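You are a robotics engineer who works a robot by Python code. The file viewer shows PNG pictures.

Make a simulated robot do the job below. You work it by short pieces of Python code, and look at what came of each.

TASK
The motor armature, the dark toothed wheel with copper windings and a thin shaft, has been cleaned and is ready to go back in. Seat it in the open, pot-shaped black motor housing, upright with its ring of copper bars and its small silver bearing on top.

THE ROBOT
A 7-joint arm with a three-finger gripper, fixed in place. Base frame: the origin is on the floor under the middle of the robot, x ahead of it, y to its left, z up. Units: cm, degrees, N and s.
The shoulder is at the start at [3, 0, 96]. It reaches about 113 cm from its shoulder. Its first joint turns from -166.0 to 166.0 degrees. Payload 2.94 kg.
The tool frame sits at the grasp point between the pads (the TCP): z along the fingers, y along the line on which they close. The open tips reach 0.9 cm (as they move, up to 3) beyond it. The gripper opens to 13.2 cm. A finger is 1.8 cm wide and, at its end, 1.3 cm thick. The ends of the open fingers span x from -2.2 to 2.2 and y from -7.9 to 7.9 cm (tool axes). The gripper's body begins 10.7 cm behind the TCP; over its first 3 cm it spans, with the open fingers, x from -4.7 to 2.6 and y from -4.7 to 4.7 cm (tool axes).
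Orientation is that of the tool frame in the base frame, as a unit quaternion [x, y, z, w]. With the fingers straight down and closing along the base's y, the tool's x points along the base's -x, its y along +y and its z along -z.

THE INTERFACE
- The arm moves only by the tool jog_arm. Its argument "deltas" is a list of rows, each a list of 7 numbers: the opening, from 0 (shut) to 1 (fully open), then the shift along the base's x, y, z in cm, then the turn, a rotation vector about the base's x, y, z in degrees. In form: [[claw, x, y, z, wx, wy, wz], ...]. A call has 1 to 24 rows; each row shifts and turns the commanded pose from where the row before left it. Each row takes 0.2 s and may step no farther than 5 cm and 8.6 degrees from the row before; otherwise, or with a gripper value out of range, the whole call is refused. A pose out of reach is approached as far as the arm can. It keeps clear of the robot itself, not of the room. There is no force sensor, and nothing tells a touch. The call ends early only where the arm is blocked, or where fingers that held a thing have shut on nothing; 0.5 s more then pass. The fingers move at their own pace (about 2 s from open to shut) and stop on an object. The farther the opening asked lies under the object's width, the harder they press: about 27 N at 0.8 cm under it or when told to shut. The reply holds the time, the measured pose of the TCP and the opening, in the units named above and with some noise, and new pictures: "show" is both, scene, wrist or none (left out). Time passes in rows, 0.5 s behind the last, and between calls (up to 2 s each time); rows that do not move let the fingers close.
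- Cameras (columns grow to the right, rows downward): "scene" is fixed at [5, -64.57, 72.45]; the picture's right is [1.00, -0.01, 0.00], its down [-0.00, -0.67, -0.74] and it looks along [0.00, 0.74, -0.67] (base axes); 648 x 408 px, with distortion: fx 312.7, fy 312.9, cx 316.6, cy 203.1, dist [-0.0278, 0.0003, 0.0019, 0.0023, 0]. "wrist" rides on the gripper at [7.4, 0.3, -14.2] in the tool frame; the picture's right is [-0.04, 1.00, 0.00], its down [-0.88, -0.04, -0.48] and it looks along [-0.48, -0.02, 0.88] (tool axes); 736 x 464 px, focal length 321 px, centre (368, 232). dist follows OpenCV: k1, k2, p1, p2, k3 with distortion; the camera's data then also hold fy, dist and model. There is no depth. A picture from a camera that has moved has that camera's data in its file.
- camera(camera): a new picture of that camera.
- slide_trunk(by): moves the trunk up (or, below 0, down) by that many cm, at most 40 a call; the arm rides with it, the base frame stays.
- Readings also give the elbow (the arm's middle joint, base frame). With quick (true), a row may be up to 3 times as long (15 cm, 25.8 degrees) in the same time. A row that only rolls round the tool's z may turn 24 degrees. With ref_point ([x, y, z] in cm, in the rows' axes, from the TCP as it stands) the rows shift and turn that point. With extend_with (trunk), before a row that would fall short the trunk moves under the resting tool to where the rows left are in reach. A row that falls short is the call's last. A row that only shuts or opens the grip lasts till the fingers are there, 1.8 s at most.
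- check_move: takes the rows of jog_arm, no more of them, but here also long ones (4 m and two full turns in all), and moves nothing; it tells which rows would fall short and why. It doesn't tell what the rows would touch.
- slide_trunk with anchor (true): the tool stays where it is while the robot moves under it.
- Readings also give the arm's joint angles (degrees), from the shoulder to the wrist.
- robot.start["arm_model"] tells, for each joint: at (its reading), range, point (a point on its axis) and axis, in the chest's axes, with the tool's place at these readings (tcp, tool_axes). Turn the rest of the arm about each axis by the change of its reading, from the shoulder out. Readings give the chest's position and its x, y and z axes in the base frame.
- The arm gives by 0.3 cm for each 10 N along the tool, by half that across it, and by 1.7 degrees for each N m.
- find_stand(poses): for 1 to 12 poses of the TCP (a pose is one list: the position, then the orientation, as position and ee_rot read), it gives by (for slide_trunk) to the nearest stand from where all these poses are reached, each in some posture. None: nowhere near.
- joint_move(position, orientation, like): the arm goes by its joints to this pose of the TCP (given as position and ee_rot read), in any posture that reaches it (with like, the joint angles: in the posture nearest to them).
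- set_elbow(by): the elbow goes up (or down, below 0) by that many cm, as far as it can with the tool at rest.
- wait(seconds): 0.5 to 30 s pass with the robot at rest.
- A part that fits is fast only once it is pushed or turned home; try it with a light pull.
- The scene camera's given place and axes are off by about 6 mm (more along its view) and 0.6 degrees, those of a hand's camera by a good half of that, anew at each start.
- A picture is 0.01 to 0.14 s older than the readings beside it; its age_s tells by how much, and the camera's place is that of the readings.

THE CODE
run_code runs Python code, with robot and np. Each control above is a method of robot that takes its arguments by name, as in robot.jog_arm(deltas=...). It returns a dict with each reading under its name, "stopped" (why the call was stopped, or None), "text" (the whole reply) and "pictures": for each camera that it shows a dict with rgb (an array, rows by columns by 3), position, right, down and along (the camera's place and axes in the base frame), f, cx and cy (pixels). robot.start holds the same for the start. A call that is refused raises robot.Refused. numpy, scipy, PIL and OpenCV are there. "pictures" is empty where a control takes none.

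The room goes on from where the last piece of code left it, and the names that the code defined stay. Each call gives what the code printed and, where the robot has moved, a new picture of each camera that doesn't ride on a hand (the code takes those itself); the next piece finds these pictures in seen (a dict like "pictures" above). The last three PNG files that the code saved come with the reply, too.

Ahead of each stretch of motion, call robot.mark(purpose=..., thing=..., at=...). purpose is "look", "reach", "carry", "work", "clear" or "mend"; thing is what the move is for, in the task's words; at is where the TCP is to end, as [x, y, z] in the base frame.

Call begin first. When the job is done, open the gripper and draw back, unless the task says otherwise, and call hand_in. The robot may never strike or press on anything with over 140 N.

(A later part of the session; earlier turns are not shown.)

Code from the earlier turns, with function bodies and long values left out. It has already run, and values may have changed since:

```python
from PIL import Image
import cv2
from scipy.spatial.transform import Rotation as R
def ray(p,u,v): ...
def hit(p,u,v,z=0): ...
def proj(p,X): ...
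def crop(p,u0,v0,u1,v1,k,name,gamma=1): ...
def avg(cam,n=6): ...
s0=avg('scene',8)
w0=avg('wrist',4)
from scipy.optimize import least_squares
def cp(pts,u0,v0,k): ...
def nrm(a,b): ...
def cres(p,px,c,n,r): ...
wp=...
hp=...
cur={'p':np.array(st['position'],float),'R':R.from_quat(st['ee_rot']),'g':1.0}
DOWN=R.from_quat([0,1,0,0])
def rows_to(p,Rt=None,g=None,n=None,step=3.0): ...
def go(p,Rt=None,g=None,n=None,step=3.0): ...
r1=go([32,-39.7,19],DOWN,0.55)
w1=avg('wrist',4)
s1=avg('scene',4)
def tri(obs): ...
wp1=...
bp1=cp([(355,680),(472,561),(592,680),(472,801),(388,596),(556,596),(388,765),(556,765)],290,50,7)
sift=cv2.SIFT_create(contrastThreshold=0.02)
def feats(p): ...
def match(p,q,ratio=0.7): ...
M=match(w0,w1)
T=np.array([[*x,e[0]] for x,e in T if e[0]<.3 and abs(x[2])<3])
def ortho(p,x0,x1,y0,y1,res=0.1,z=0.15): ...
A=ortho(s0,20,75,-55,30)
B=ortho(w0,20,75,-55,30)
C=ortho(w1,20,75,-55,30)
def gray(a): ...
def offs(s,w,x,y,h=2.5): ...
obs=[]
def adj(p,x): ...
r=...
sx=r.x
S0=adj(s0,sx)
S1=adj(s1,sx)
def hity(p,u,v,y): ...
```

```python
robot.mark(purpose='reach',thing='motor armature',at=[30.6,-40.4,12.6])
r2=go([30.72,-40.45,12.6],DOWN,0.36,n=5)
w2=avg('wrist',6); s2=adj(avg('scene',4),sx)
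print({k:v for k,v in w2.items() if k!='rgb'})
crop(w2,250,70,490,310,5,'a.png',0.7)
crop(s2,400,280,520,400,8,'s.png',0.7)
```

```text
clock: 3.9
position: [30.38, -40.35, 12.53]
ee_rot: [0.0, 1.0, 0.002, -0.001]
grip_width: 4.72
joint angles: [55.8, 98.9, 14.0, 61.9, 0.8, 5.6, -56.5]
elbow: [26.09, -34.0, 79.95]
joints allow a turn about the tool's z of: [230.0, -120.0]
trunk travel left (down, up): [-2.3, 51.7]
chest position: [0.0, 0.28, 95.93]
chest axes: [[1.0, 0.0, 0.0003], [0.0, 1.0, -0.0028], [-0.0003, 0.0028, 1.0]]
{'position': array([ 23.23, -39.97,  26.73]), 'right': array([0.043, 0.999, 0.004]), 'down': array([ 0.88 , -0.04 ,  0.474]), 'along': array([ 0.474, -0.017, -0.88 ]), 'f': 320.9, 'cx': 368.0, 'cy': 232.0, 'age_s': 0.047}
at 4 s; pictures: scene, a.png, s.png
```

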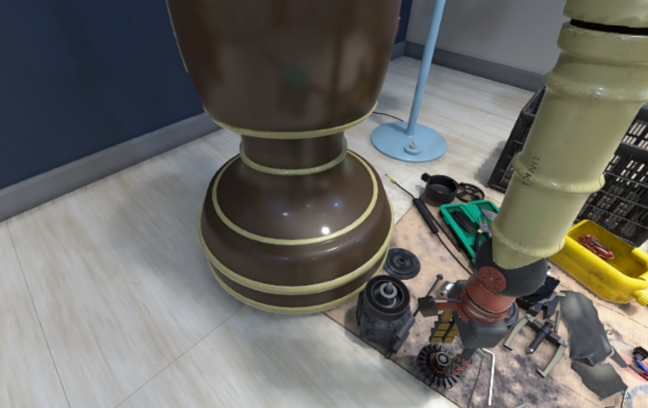

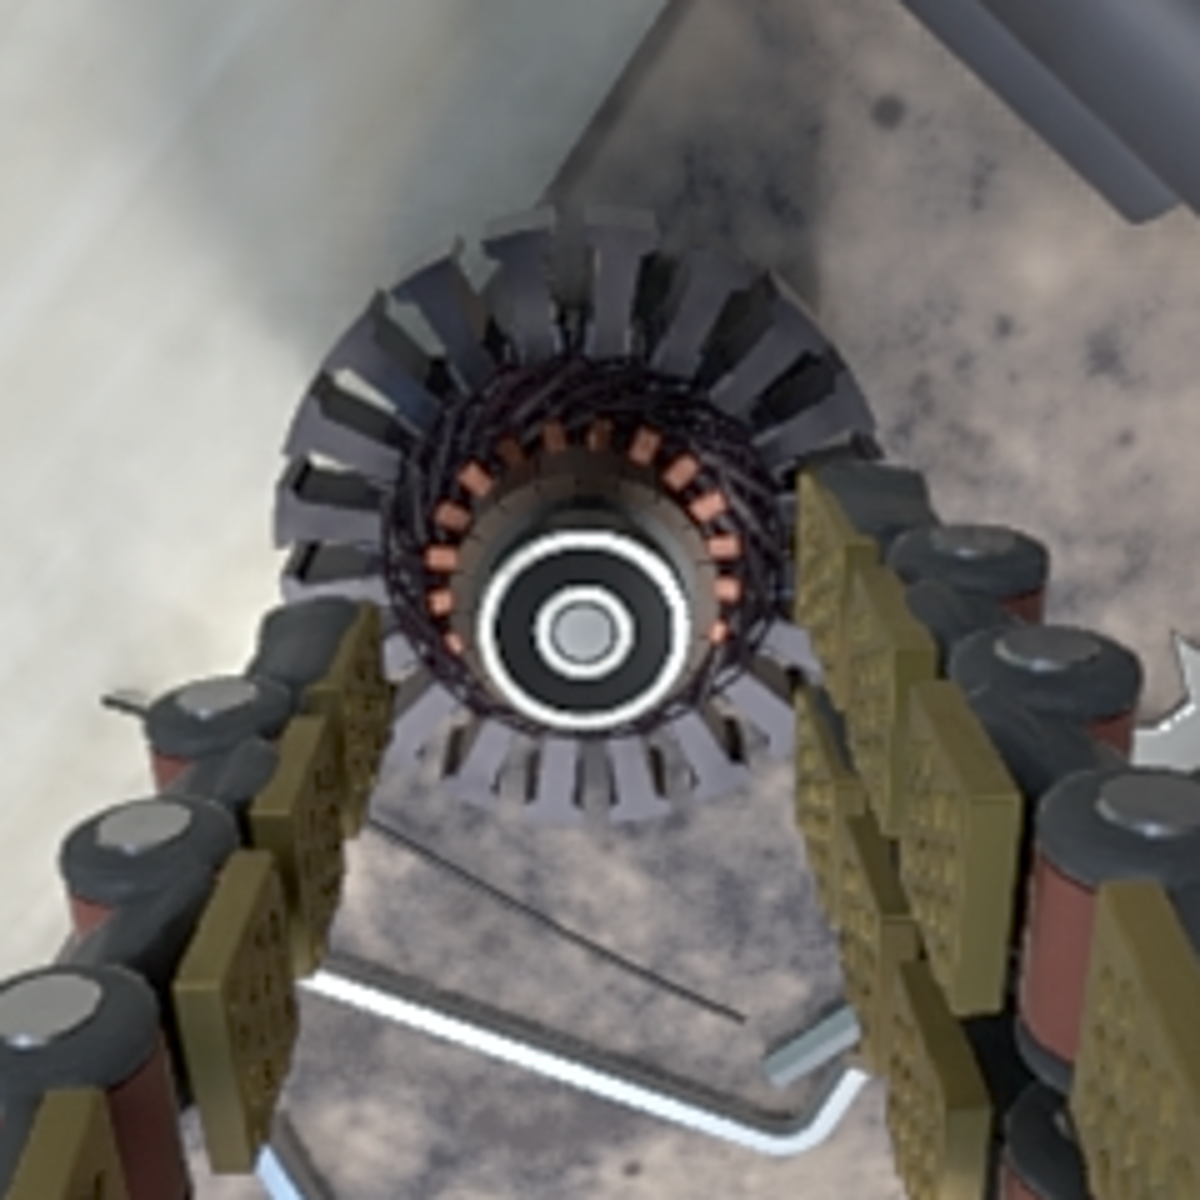

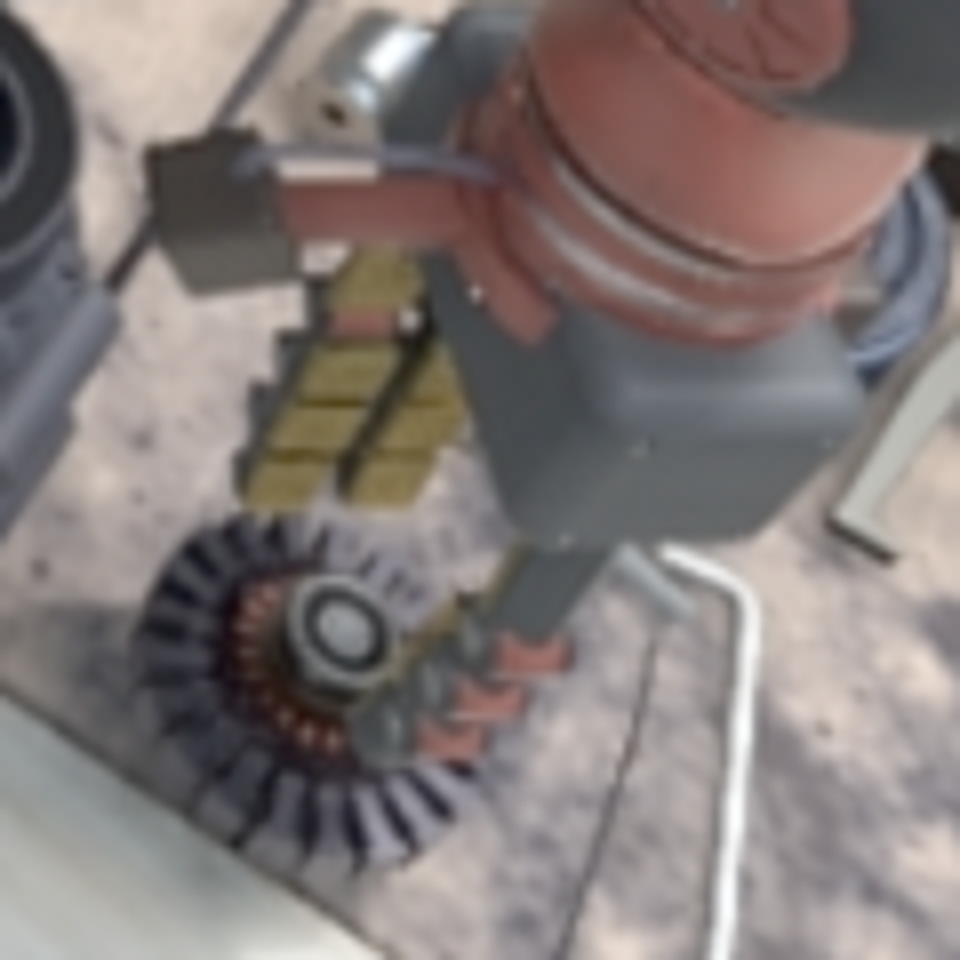

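```python
c=robot.camera(camera='wrist');print(c['text'])
a2=lambda *pt:cp([pt],250,70,5)[0]
a1=lambda *pt:cp([pt],290,50,7)[0]
print('shaft',tri([(w1,a1(472,682)),(w2,a2(584,633))]),tri([(w1,a1(472,682)),(w2,a2(584,633)),(S0,cp([(518,345)],400,330,12)[0])]))
for p1,p2 in[((322,570),(452,515)),((313,622),(440,558)),((620,558),(708,503)),((587,517),(680,470)),((637,607),(723,546)),((354,527),(475,478)),((443,470),(554,437))]:
    print('tang',tri([(w1,a1(*p1)),(w2,a2(*p2))]))
for p1,p2 in[((128,618),(277,547)),((137,505),(285,452)),((556,243),(654,232)),((413,950),(541,817)),((585,942),(677,812))]:
    print('tooth',tri([(w1,a1(*p1)),(w2,a2(*p2))]))
print('floor',tri([(w1,a1(836,132)),(w2,a2(887,111))]))
bp2=cp([(477,628),(584,529),(692,630),(584,731),(509,558),(660,559),(508,700),(660,701)],250,70,5)
r=least_squares(lambda x:np.r_[cres(w1,bp1,x[:3],nrm(0,0),x[3]),cres(w2,bp2,x[:3],nrm(0,0),x[3])],[30,-40,8,1.4]);print('bearing',r.x,r.cost)
wp2=cp([(277,520),(284,585),(300,420),(350,335),(425,275),(520,237),(620,229),(720,262),(805,328),(865,415),(730,785),(645,818),(570,818),(490,800),(415,755)],250,70,5)
r=least_squares(lambda x:np.r_[cres(w1,wp1,x[:3],nrm(0,0),x[3]),cres(w2,wp2,x[:3],nrm(0,0),x[3])],[30,-40,5,4.4]);print('wheel',r.x,r.cost)
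for a in[(800,470),(797,590),(797,675),(795,785),(378,603),(392,715)]:
    print([ (hit(w2,*a2(*a),12.53-dz)).round(2) for dz in(2.6,2.9)])
for a,b in[((800,470),(243,506)),((797,675),(348,506))]:
    print(tri([(w2,a2(*a)),(s2,cp([b],400,280,8)[0])]))
crop(w2,320,135,415,230,11,'a.png',0.55)
```

```text
taken
shaft (array([ 29.71, -40.26,  10.62]), [0.0, 0.0]) (array([ 30.34, -40.35,   8.46]), [0.11, 0.22, 0.12])
tang (array([ 28.87, -41.79,   8.97]), [0.05, 0.05])
tang (array([ 29.44, -41.97,   8.77]), [0.03, 0.03])
tang (array([ 29.  , -38.74,   8.47]), [0.04, 0.04])
tang (array([ 28.51, -39.08,   8.72]), [0.04, 0.04])
tang (array([ 29.49, -38.57,   8.57]), [0.04, 0.04])
tang (array([ 28.46, -41.46,   8.91]), [0.01, 0.01])
tang (array([ 27.83, -40.49,   9.63]), [0.02, 0.02])
tooth (array([ 29.49, -44.07,   7.93]), [0.06, 0.06])
tooth (array([ 28.28, -43.78,   8.1 ]), [0.06, 0.06])
tooth (array([ 25.89, -39.3 ,   8.81]), [0.05, 0.05])
tooth (array([ 33.52, -41.15,   7.73]), [0.14, 0.14])
tooth (array([ 33.58, -39.21,   7.6 ]), [0.03, 0.03])
floor (array([ 25.23, -35.98,   3.67]), [0.09, 0.09])
bearing [ 29.762 -40.263  10.483   1.181] 0.0021271758091656835
wheel [ 29.912 -40.262   7.271   3.919] 0.11869411457163817
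[array([ 28.23, -37.89,   9.93]), array([ 28.32, -37.85,   9.63])]
[array([ 29.58, -37.9 ,   9.93]), array([ 29.7 , -37.86,   9.63])]
[array([ 30.61, -37.88,   9.93]), array([ 30.74, -37.84,   9.63])]
[array([ 32.02, -37.88,   9.93]), array([ 32.17, -37.84,   9.63])]
[array([ 29.53, -42.55,   9.93]), array([ 29.64, -42.59,   9.63])]
[array([ 30.9 , -42.53,   9.93]), array([ 31.03, -42.58,   9.63])]
(array([ 28.21, -37.83,   9.62]), [0.11, 0.11])
(array([ 30.76, -37.84,   9.58]), [0.0, 0.0])
at 4 s; pictures: a.png
```

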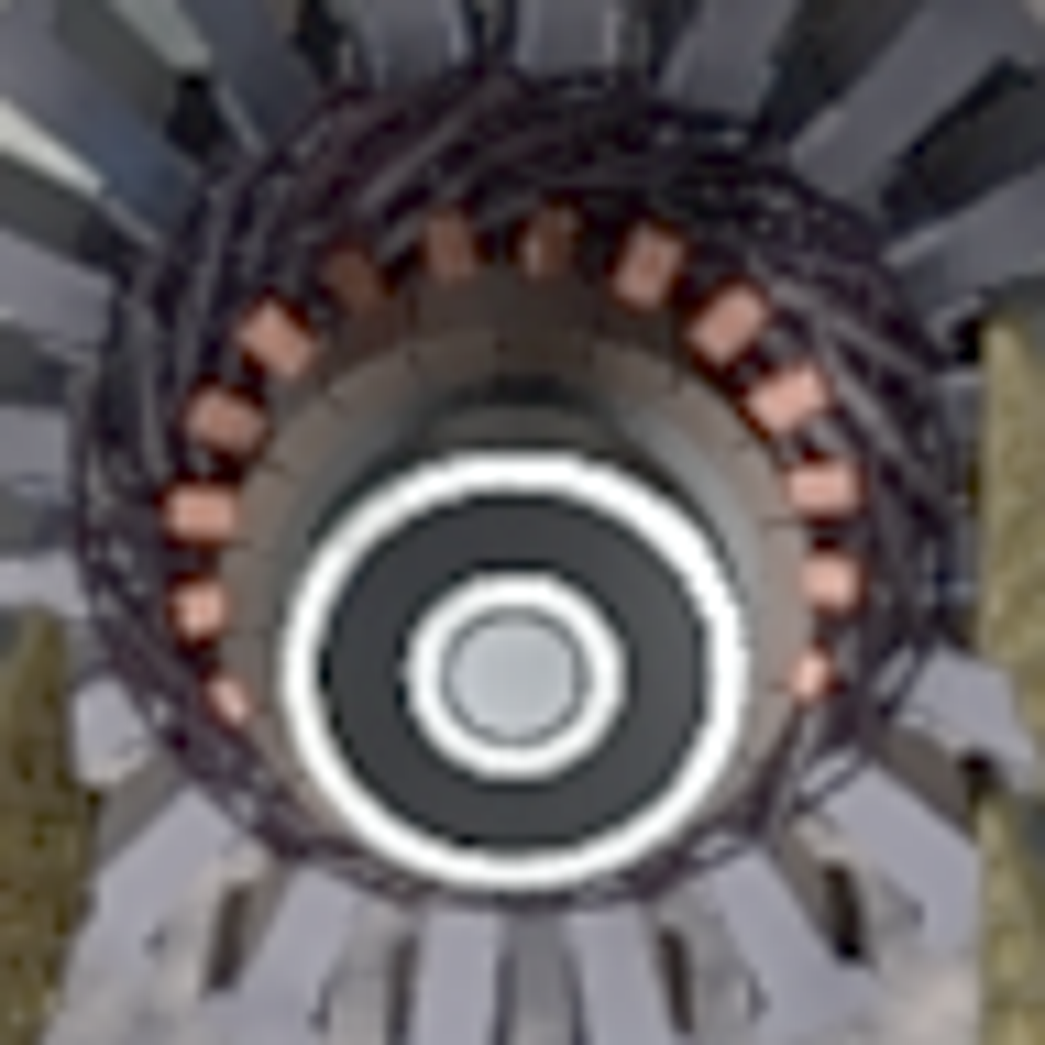

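```python
for i in range(4):
    c=robot.camera(camera='wrist');p=c['pictures']['wrist'];print(p['position'],p['along'],p['age_s'])
print(c.keys())
w2b=avg('wrist',6)
M=match(w2,w2b);print(np.median([b-a for a,b in M],0),len(M))
for w_ in (w0,w1):
    M=match(w_,w2b);D=np.array([np.r_[hit(w_,*a,.15)[:2],(hit(w2b,*b,.15)-hit(w_,*a,.15))[:2]] for a,b in M]);D=D[np.abs(D[:,2:]).max(1)<1.2];print(D[::max(1,len(D)//15)])
```

```text
[ 23.23 -39.97  26.73] [ 0.474 -0.017 -0.88 ] 0.047
[ 23.23 -39.97  26.73] [ 0.474 -0.017 -0.88 ] 0.047
[ 23.23 -39.97  26.73] [ 0.474 -0.017 -0.88 ] 0.047
[ 23.23 -39.97  26.73] [ 0.474 -0.017 -0.88 ] 0.047
dict_keys(['stopped', 'text', 'taken', 'pictures'])
[-0. -0.] 1629
[[ 61.972 -81.051  -0.022  -0.043]
 [ 52.75  -49.228   0.365  -0.049]
 [ 50.015 -47.508   0.377  -0.015]
 [ 43.532 -45.677   0.368  -0.01 ]
 [ 58.508 -47.233   0.41   -0.003]
 [ 55.258 -45.42    0.403  -0.03 ]
 [ 60.276 -45.523   0.443  -0.03 ]
 [ 48.461 -43.234   0.392  -0.02 ]
 [ 56.596 -43.346   0.386   0.019]
 [ 48.523 -41.448   0.344  -0.018]
 [ 46.77  -40.791   0.388  -0.013]
 [ 46.342 -39.931   0.593  -0.439]
 [ 48.021 -39.276   0.373   0.054]
 [ 47.722 -38.283   0.406  -0.054]
 [ 48.397 -37.321   0.401  -0.006]
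 [ 35.94  -25.48    0.378   0.021]
 [ 42.246  -6.909   0.368   0.07 ]]
[[ 58.866 -85.168   0.396   0.028]
 [ 56.397 -52.014   0.403   0.097]
 [ 47.33  -47.043   0.563   0.015]
 [ 38.58  -44.018   0.363   0.051]
 [ 37.833 -43.157   0.309   0.048]
 [ 38.205 -42.073   0.37    0.052]
 [ 38.876 -40.86    0.349   0.064]
 [ 46.613 -40.302   0.364   0.068]
 [ 48.017 -39.324   0.378   0.102]
 [ 54.016 -38.2     0.439   0.118]
 [ 40.762 -36.668   0.354   0.068]
 [ 32.263 -31.511   0.35    0.063]
 [ 35.469 -25.918   0.353   0.098]
 [ 31.564 -22.994   0.313   0.124]
 [ 40.481 -16.164   0.603   0.558]
 [ 37.263  -7.81    0.369   0.193]]
at 4 s; pictures: none, as the robot has not moved
```

```python
def register(p,refs,z=.15):
    ob=[]
    for q in refs:
        for a,b in match(q,p):
            X=hit(q,*a,z)
            if np.linalg.norm(hit(p,*b,z)-X)<1.0: ob.append((X,b))
    X=np.array([o[0] for o in ob]);U=np.array([o[1] for o in ob])
    r=least_squares(lambda x:np.r_[((proj(adj(p,x),X)-U)/.4).ravel(),x[:3]/.3,x[3:]/.3],np.zeros(6),loss='soft_l1')
    r=least_squares(lambda x:np.r_[((proj(adj(p,x),X)-U)/.4).ravel(),x[:3]/.3,x[3:]/.3],r.x,loss='cauchy')
    print('reg',len(ob),r.x);return adj(p,r.x)
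W2=register(w2,[w1])
print('shaft',tri([(w1,a1(472,682)),(W2,a2(584,633))]),tri([(w1,a1(472,682)),(W2,a2(584,633)),(S0,cp([(518,345)],400,330,12)[0])]))
for p1,p2 in[((322,570),(452,515)),((313,622),(440,558)),((620,558),(708,503)),((587,517),(680,470)),((637,607),(723,546))]:
    print('tang',tri([(w1,a1(*p1)),(W2,a2(*p2))]))
for p1,p2 in[((128,618),(277,547)),((137,505),(285,452)),((413,950),(541,817)),((585,942),(677,812))]:
    print('tooth',tri([(w1,a1(*p1)),(W2,a2(*p2))]))
ax=hit(W2,*a2(584,633),8.3);print(ax)
def onaxis(p,px,ax,z0,r0):
    r=least_squares(lambda x:cres(p,px,np.array([ax[0],x[2],x[0]]),nrm(0,0),x[1]),[z0,r0,ax[1]]);return r.x
print('bearing',onaxis(W2,bp2,ax,8,1.3))
print('comm top',onaxis(W2,cp([(228,600),(260,470),(335,385),(420,345),(505,330),(590,338),(675,372),(750,440),(795,520),(808,600),(790,720),(250,720)],320,135,11),ax,7,1.7))
print('tangs',onaxis(W2,cp([(198,612),(198,515),(225,418),(278,338),(355,275),(450,245),(550,240),(650,265),(728,322),(790,398),(825,487),(832,585)],320,135,11),ax,6,2))
print('wheel',onaxis(W2,wp2,ax,5,4.3))
for a in[(800,470),(797,590),(797,675),(795,785),(378,603),(392,715)]: print(hit(W2,*a2(*a),9.65))
```

```text
reg 308 [-0.276  0.008 -0.006 -0.14   0.119 -0.038]
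shaft (array([ 30.18, -40.35,   8.64]), [0.0, 0.0]) (array([ 30.28, -40.36,   8.33]), [0.02, 0.03, 0.01])
tang (array([ 29.35, -42.07,   6.41]), [0.03, 0.03])
tang (array([ 29.95, -42.26,   6.34]), [0.01, 0.01])
tang (array([ 29.45, -38.66,   6.05]), [0.01, 0.01])
tang (array([ 28.94, -39.03,   6.19]), [0.01, 0.01])
tang (array([ 29.96, -38.48,   6.29]), [0.01, 0.01])
tooth (array([ 29.99, -44.59,   5.47]), [0.01, 0.01])
tooth (array([ 28.71, -44.34,   5.32]), [0.01, 0.01])
tooth (array([ 34.23, -41.31,   5.81]), [0.13, 0.13])
tooth (array([ 34.26, -39.19,   5.73]), [0.04, 0.04])
[ 30.319 -40.349   8.3  ]
bearing [  8.303   1.321 -40.344]
comm top [  7.348   1.708 -40.339]
tangs [  6.311   1.942 -40.369]
wheel [  5.207   4.247 -40.34 ]
[ 27.994 -37.895   9.65 ]
[ 29.369 -37.905   9.65 ]
[ 30.407 -37.888   9.65 ]
[ 31.836 -37.888   9.65 ]
[ 29.313 -42.626   9.65 ]
[ 30.704 -42.61    9.65 ]
at 4 s; pictures: none, as the robot has not moved
```

```python
robot.mark(purpose='reach',thing='motor armature',at=[30.8,-40.45,9.5])
r3=go([31.02,-40.53,9.57],n=5)
w3=robot.camera(camera='wrist')['pictures']['wrist'];print(w3['position'])
W3=register(w3,[w1,W2])
crop(w3,250,110,490,350,5,'a.png',0.7)
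```

```text
clock: 5.2
position: [30.93, -40.39, 9.68]
ee_rot: [0.0, 1.0, 0.002, -0.001]
grip_width: 4.72
joint angles: [55.4, 104.4, 12.2, 55.9, 0.5, 7.9, -56.0]
elbow: [25.65, -32.85, 76.83]
joints allow a turn about the tool's z of: [230.0, -120.0]
trunk travel left (down, up): [-2.3, 51.7]
chest position: [0.0, 0.28, 95.93]
chest axes: [[1.0, 0.0, 0.0003], [0.0, 1.0, -0.0029], [-0.0003, 0.0029, 1.0]]
[ 23.4  -40.21  23.78]
reg 723 [ 0.011  0.106 -0.009 -0.061  0.08  -0.018]
at 5 s; pictures: scene, a.png
```

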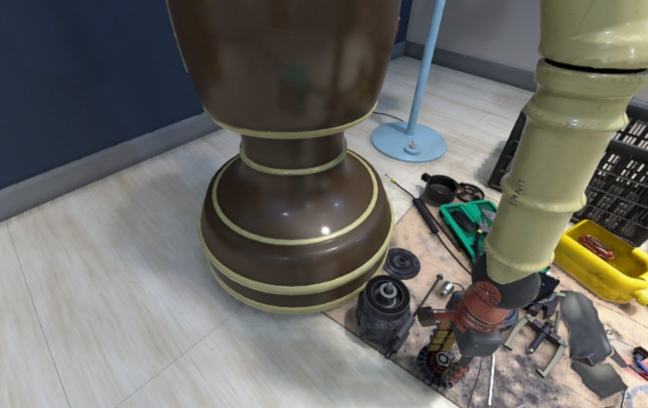

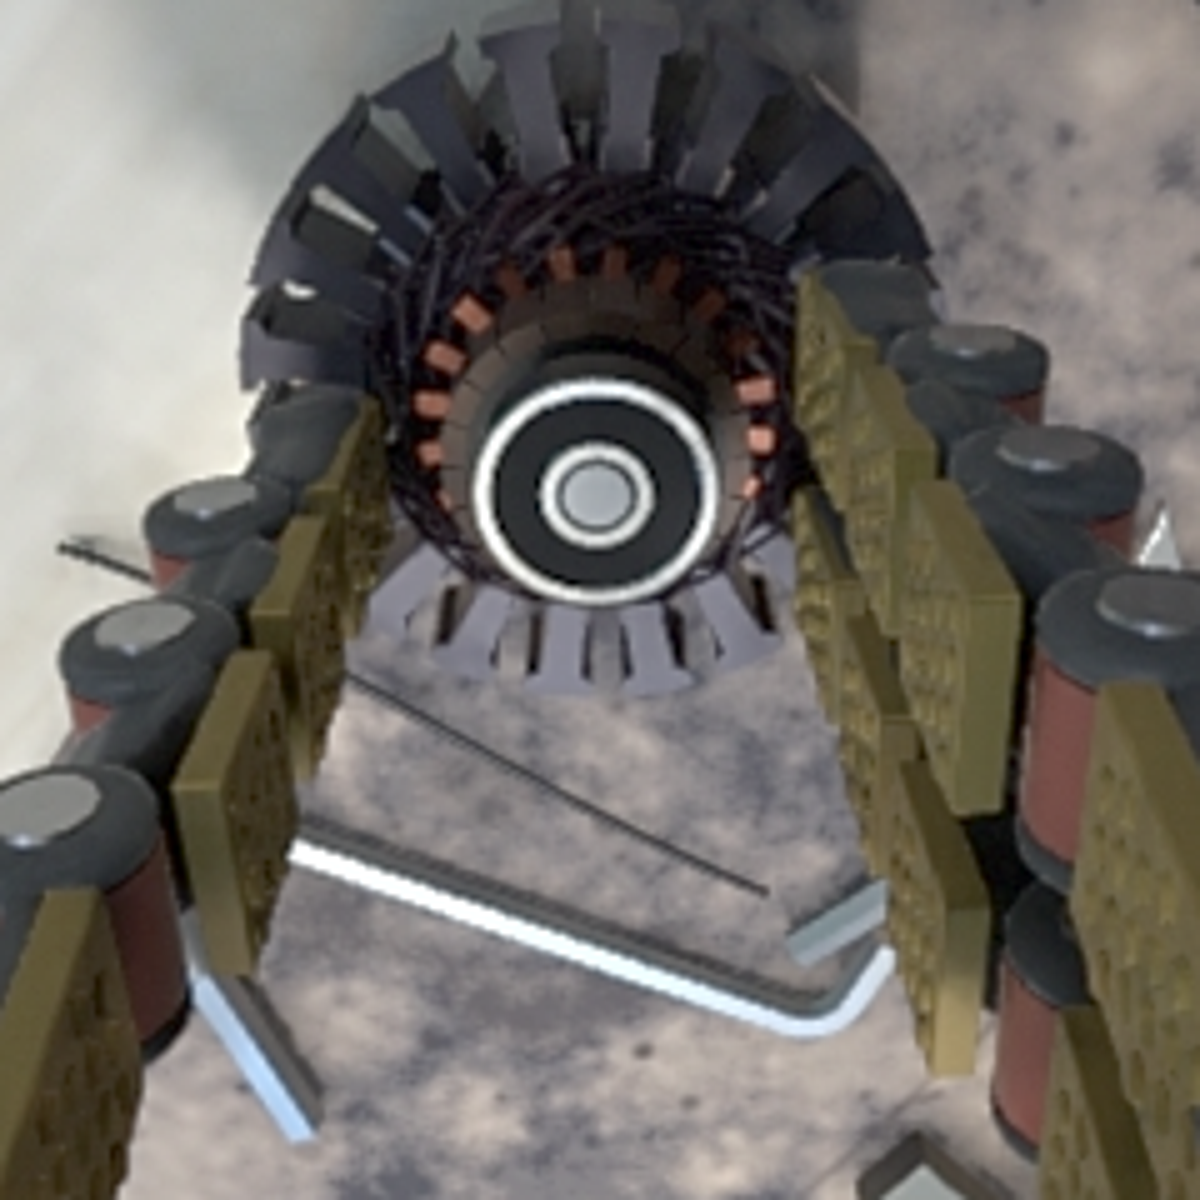

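```python
r4=robot.jog_arm(deltas=[[0.15,0,0,0,0,0,0],[0.15,0,0,0,0,0,0]]);cur['g']=0.15;print(r4['text'])
w4=robot.camera(camera='wrist')['pictures']['wrist'];print(w4['position'])
crop(w4,250,110,490,350,5,'a.png',0.7)
s4=adj(robot.camera(camera='scene')['pictures']['scene'],sx)
crop(s4,400,280,520,400,8,'s.png',0.7)
for z in (4,5,6,7):
    r=least_squares(lambda x:cres(S0,hp,np.array([x[0],x[1],z]),nrm(0,0),x[2]),[48,19,5]);print(z,r.x,r.cost)
print(robot.check_move(deltas=[[.15,0,0,11,0,0,0],[.15,17,20,2,0,0,0],[.15,1,30,0,0,0,0],[.15,0,9,-2,0,0,0],[.15,0,0,-13,0,0,0]])['text'])
print('crate',hit(S0,487,185,0),hit(S0,545,208,0),'base',hit(S0,392,230,12))
```

```text
clock: 6.6
position: [30.92, -40.36, 9.7]
ee_rot: [0.0, 1.0, 0.001, -0.001]
grip_width: 3.38
joint angles: [55.4, 104.4, 12.2, 56.0, 0.3, 7.7, -55.7]
elbow: [25.65, -32.85, 76.83]
joints allow a turn about the tool's z of: [230.0, -120.0]
trunk travel left (down, up): [-2.3, 51.7]
chest position: [0.0, 0.28, 95.93]
chest axes: [[1.0, 0.0, 0.0003], [0.0, 1.0, -0.0029], [-0.0003, 0.0029, 1.0]]
[ 23.39 -40.16  23.8 ]
4 [49.693 19.812  5.271] 0.04776103715305054
5 [49.042 18.578  5.194] 0.04637843155810045
6 [48.391 17.345  5.117] 0.045016133081430654
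7 [47.74  16.111  5.041] 0.043674141723077896
every row is in reach
crate [68.704 23.928  0.   ] [83.786 11.535  0.   ] base [25.301 -9.291 12.   ]
at 7 s; pictures: scene, a.png, s.png
```

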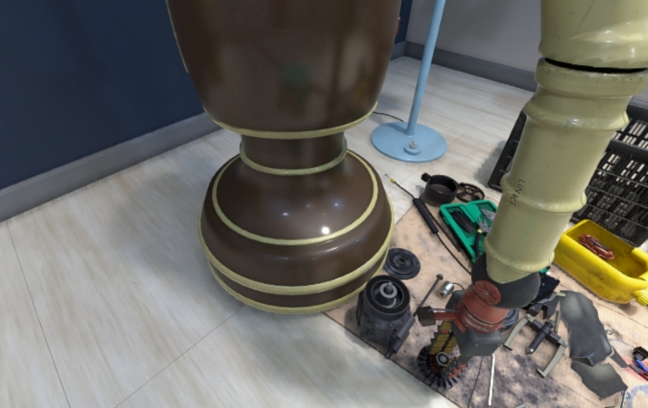

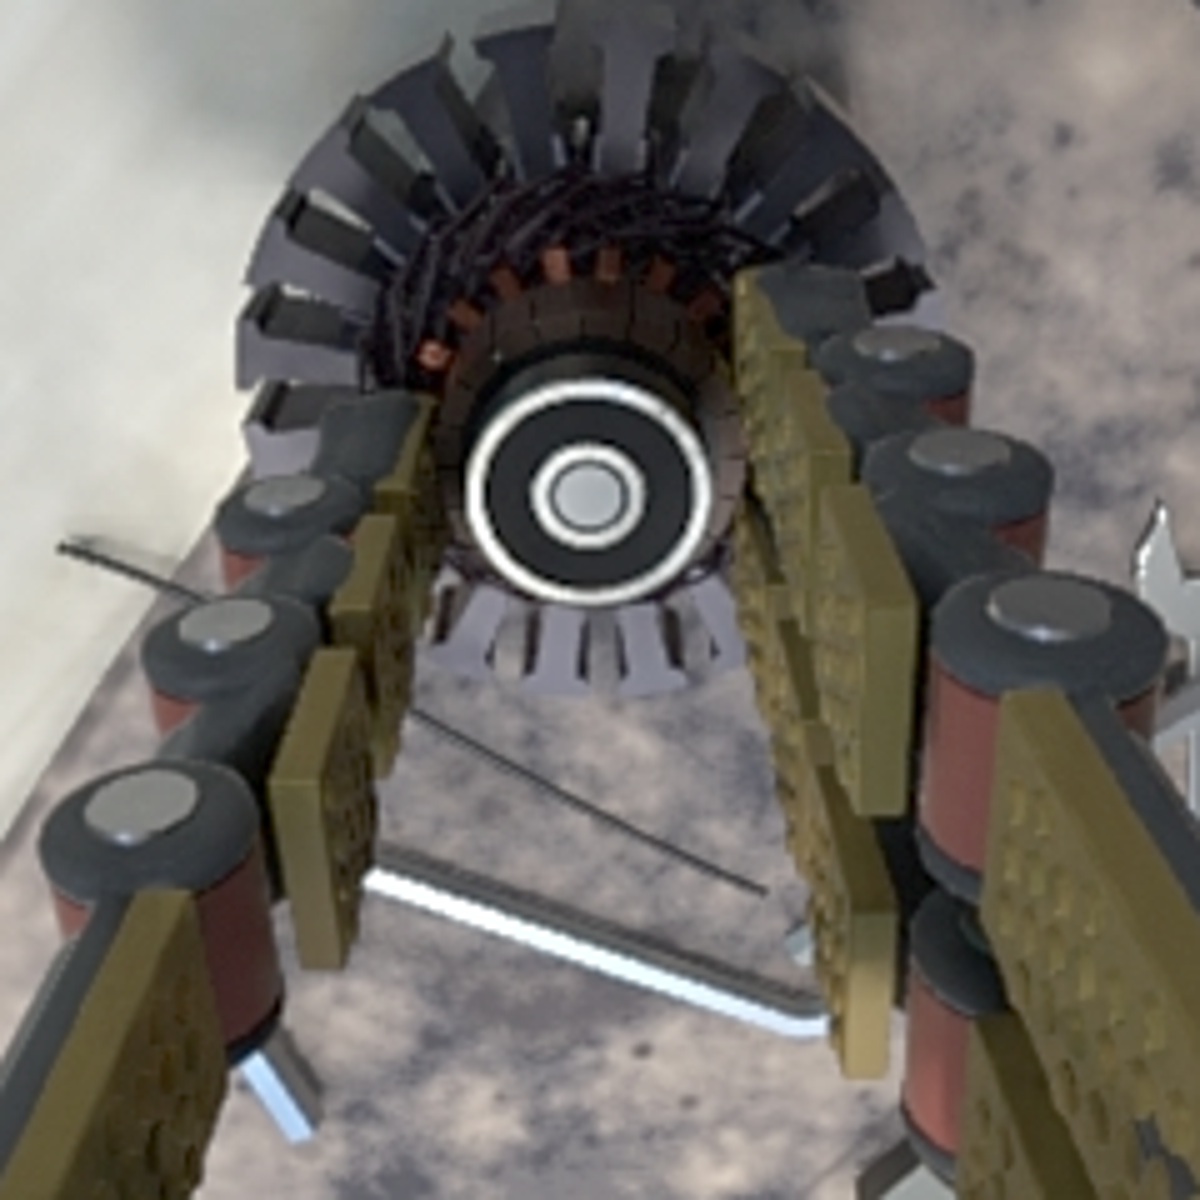

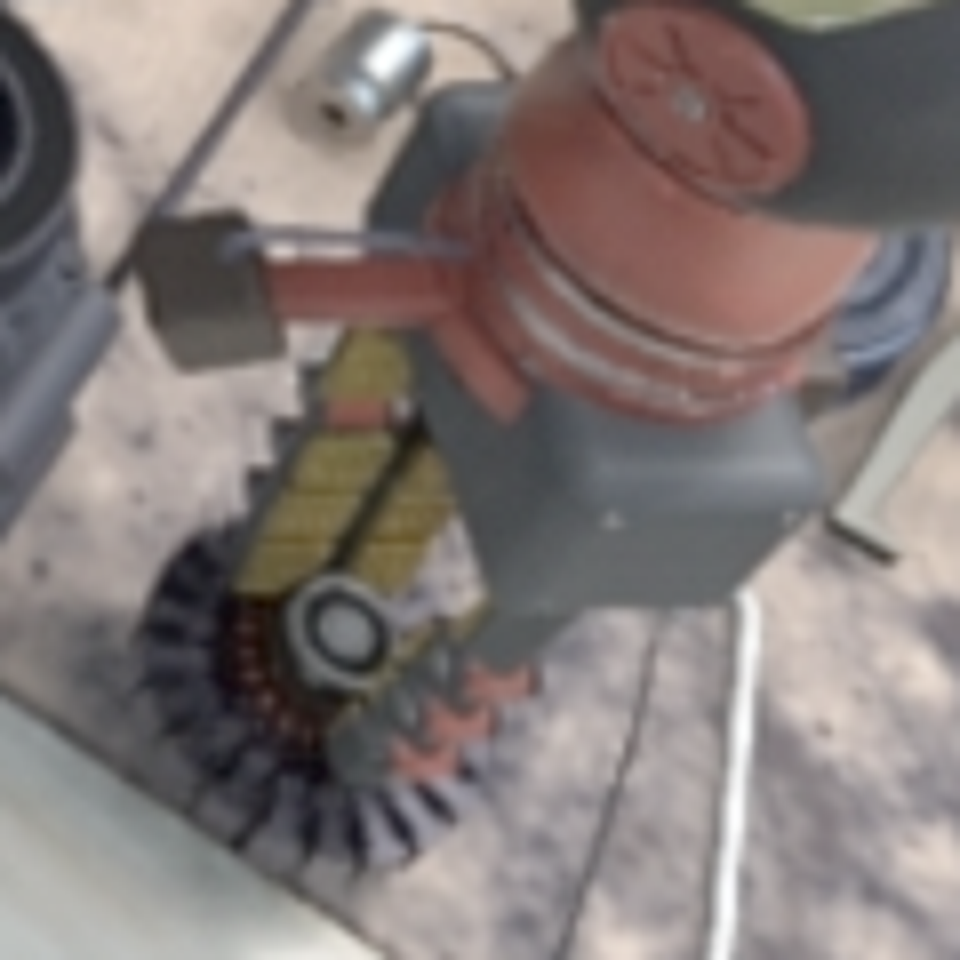

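```python
robot.mark(purpose='carry',thing='motor armature',at=[31,-40.5,19])
r5=go(cur['p']+[0,0,9.4],n=7)
w5=robot.camera(camera='wrist')['pictures']['wrist'];print(w5['position'])
crop(w5,250,70,490,310,5,'a.png',0.7)
s5=adj(robot.camera(camera='scene')['pictures']['scene'],sx)
crop(s5,400,288,520,408,8,'s.png',0.7)
```

```text
clock: 8.6
position: [30.81, -40.47, 18.98]
ee_rot: [0.0, 1.0, 0.001, -0.002]
grip_width: 3.38
joint angles: [55.6, 88.1, 17.4, 71.1, 0.5, 3.7, -56.0]
elbow: [27.31, -35.32, 87.03]
joints allow a turn about the tool's z of: [240.0, -130.0]
trunk travel left (down, up): [-2.3, 51.7]
chest position: [0.02, 0.25, 95.93]
chest axes: [[1.0, 0.0, 0.0001], [0.0, 1.0, -0.0026], [-0.0001, 0.0026, 1.0]]
[ 23.51 -40.19  33.2 ]
at 9 s; pictures: scene, a.png, s.png
```

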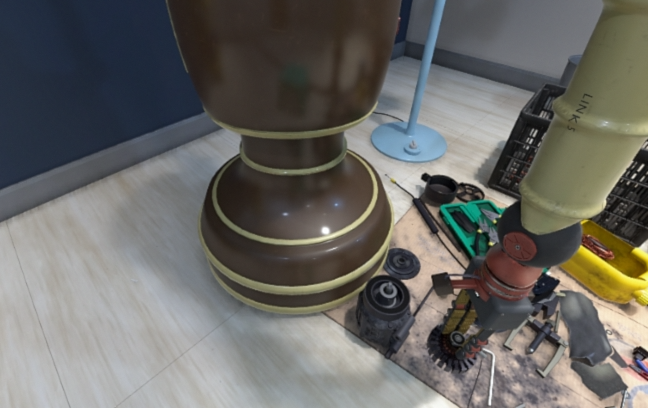

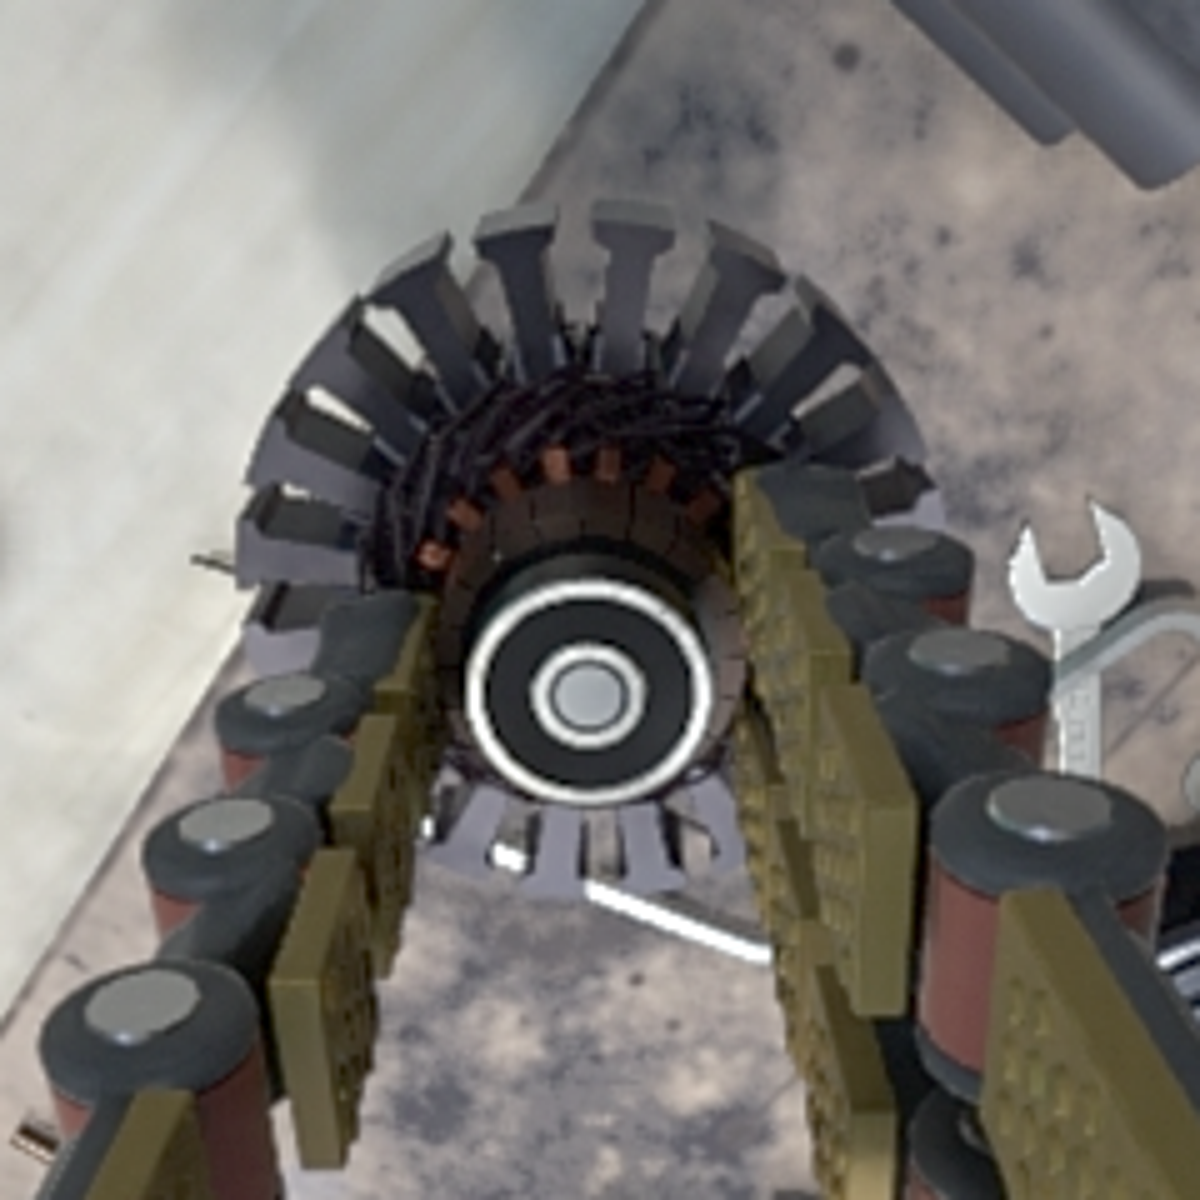

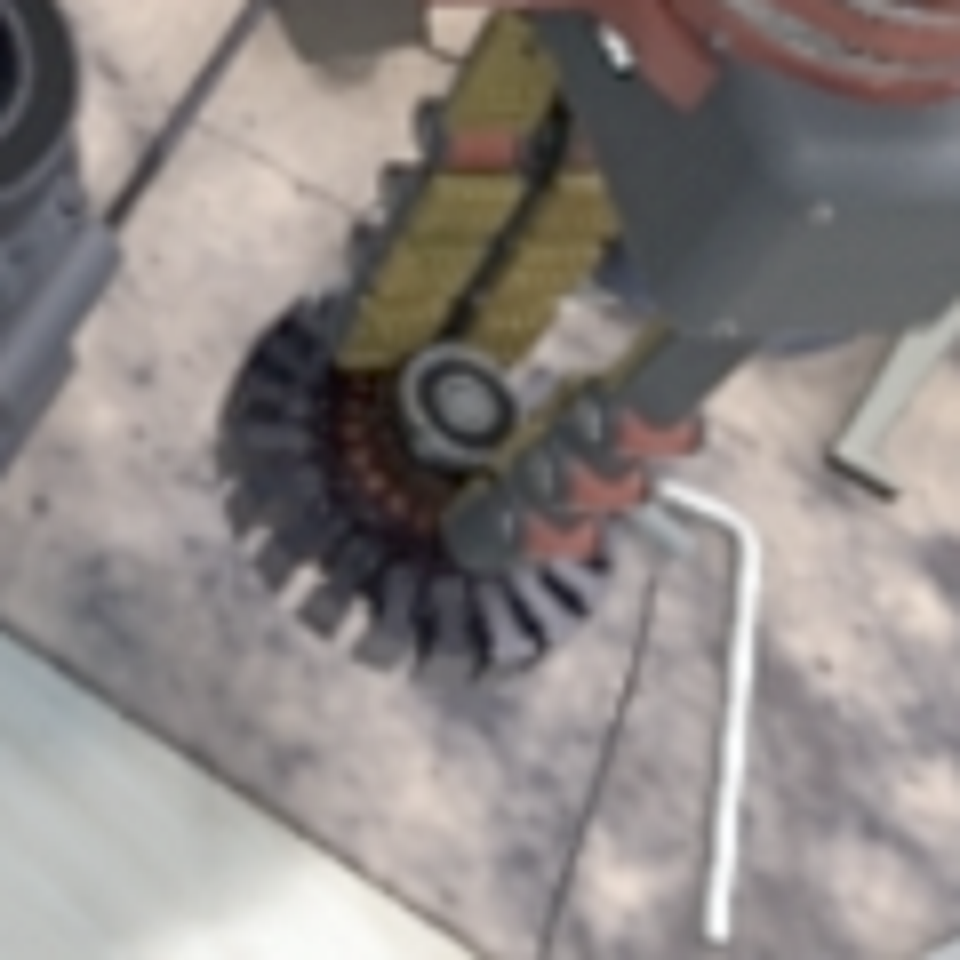

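```python
def curve(ctrl,n,g=None):
    P=np.array([cur['p']]+ctrl,float);t=np.linspace(0,1,400)[:,None]
    from math import comb
    k=len(P)-1;B=sum(comb(k,i)*t**i*(1-t)**(k-i)*P[i] for i in range(k+1))
    L=np.r_[0,np.cumsum(np.linalg.norm(np.diff(B,axis=0),axis=1))]
    u=np.linspace(0,1,n+1);s=(3*u**2-2*u**3)*L[-1]
    Q=np.stack([np.interp(s,L,B[:,i]) for i in range(3)],1);g=cur['g'] if g is None else g
    rows=[[float(cur['g']+(g-cur['g'])*u[i+1]),*d.tolist(),0,0,0] for i,d in enumerate(np.diff(Q,axis=0))]
    r=robot.jog_arm(deltas=rows);cur.update(p=P[-1],g=g);print(r['text']);return r
robot.mark(purpose='carry',thing='motor armature',at=[49,5.5,19])
r6=curve([[46,-26,22],[49,5.5,19]],19)
w6=robot.camera(camera='wrist')['pictures']['wrist'];print(w6['position'])
crop(w6,0,0,736,464,2,'w.png',0.8)
crop(w6,420,60,600,220,7,'a.png',0.55)
s6=adj(robot.camera(camera='scene')['pictures']['scene'],sx)
crop(s6,400,130,520,250,8,'s.png',0.7)
```

```text
clock: 13.5
position: [48.84, 5.58, 18.88]
ee_rot: [-0.001, 1.0, 0.0, -0.002]
grip_width: 3.38
joint angles: [-6.5, 81.3, 30.6, 67.0, 19.5, 1.1, -13.0]
elbow: [43.93, 4.75, 87.41]
joints allow a turn about the tool's z of: [330.0, -340.0]
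trunk travel left (down, up): [-2.3, 51.7]
chest position: [0.18, 0.65, 95.93]
chest axes: [[1.0, 0.0, -0.0024], [0.0, 1.0, -0.0069], [0.0024, 0.0069, 1.0]]
[41.64  5.99 33.09]
at 13 s; pictures: scene, w.png, a.png, s.png
```

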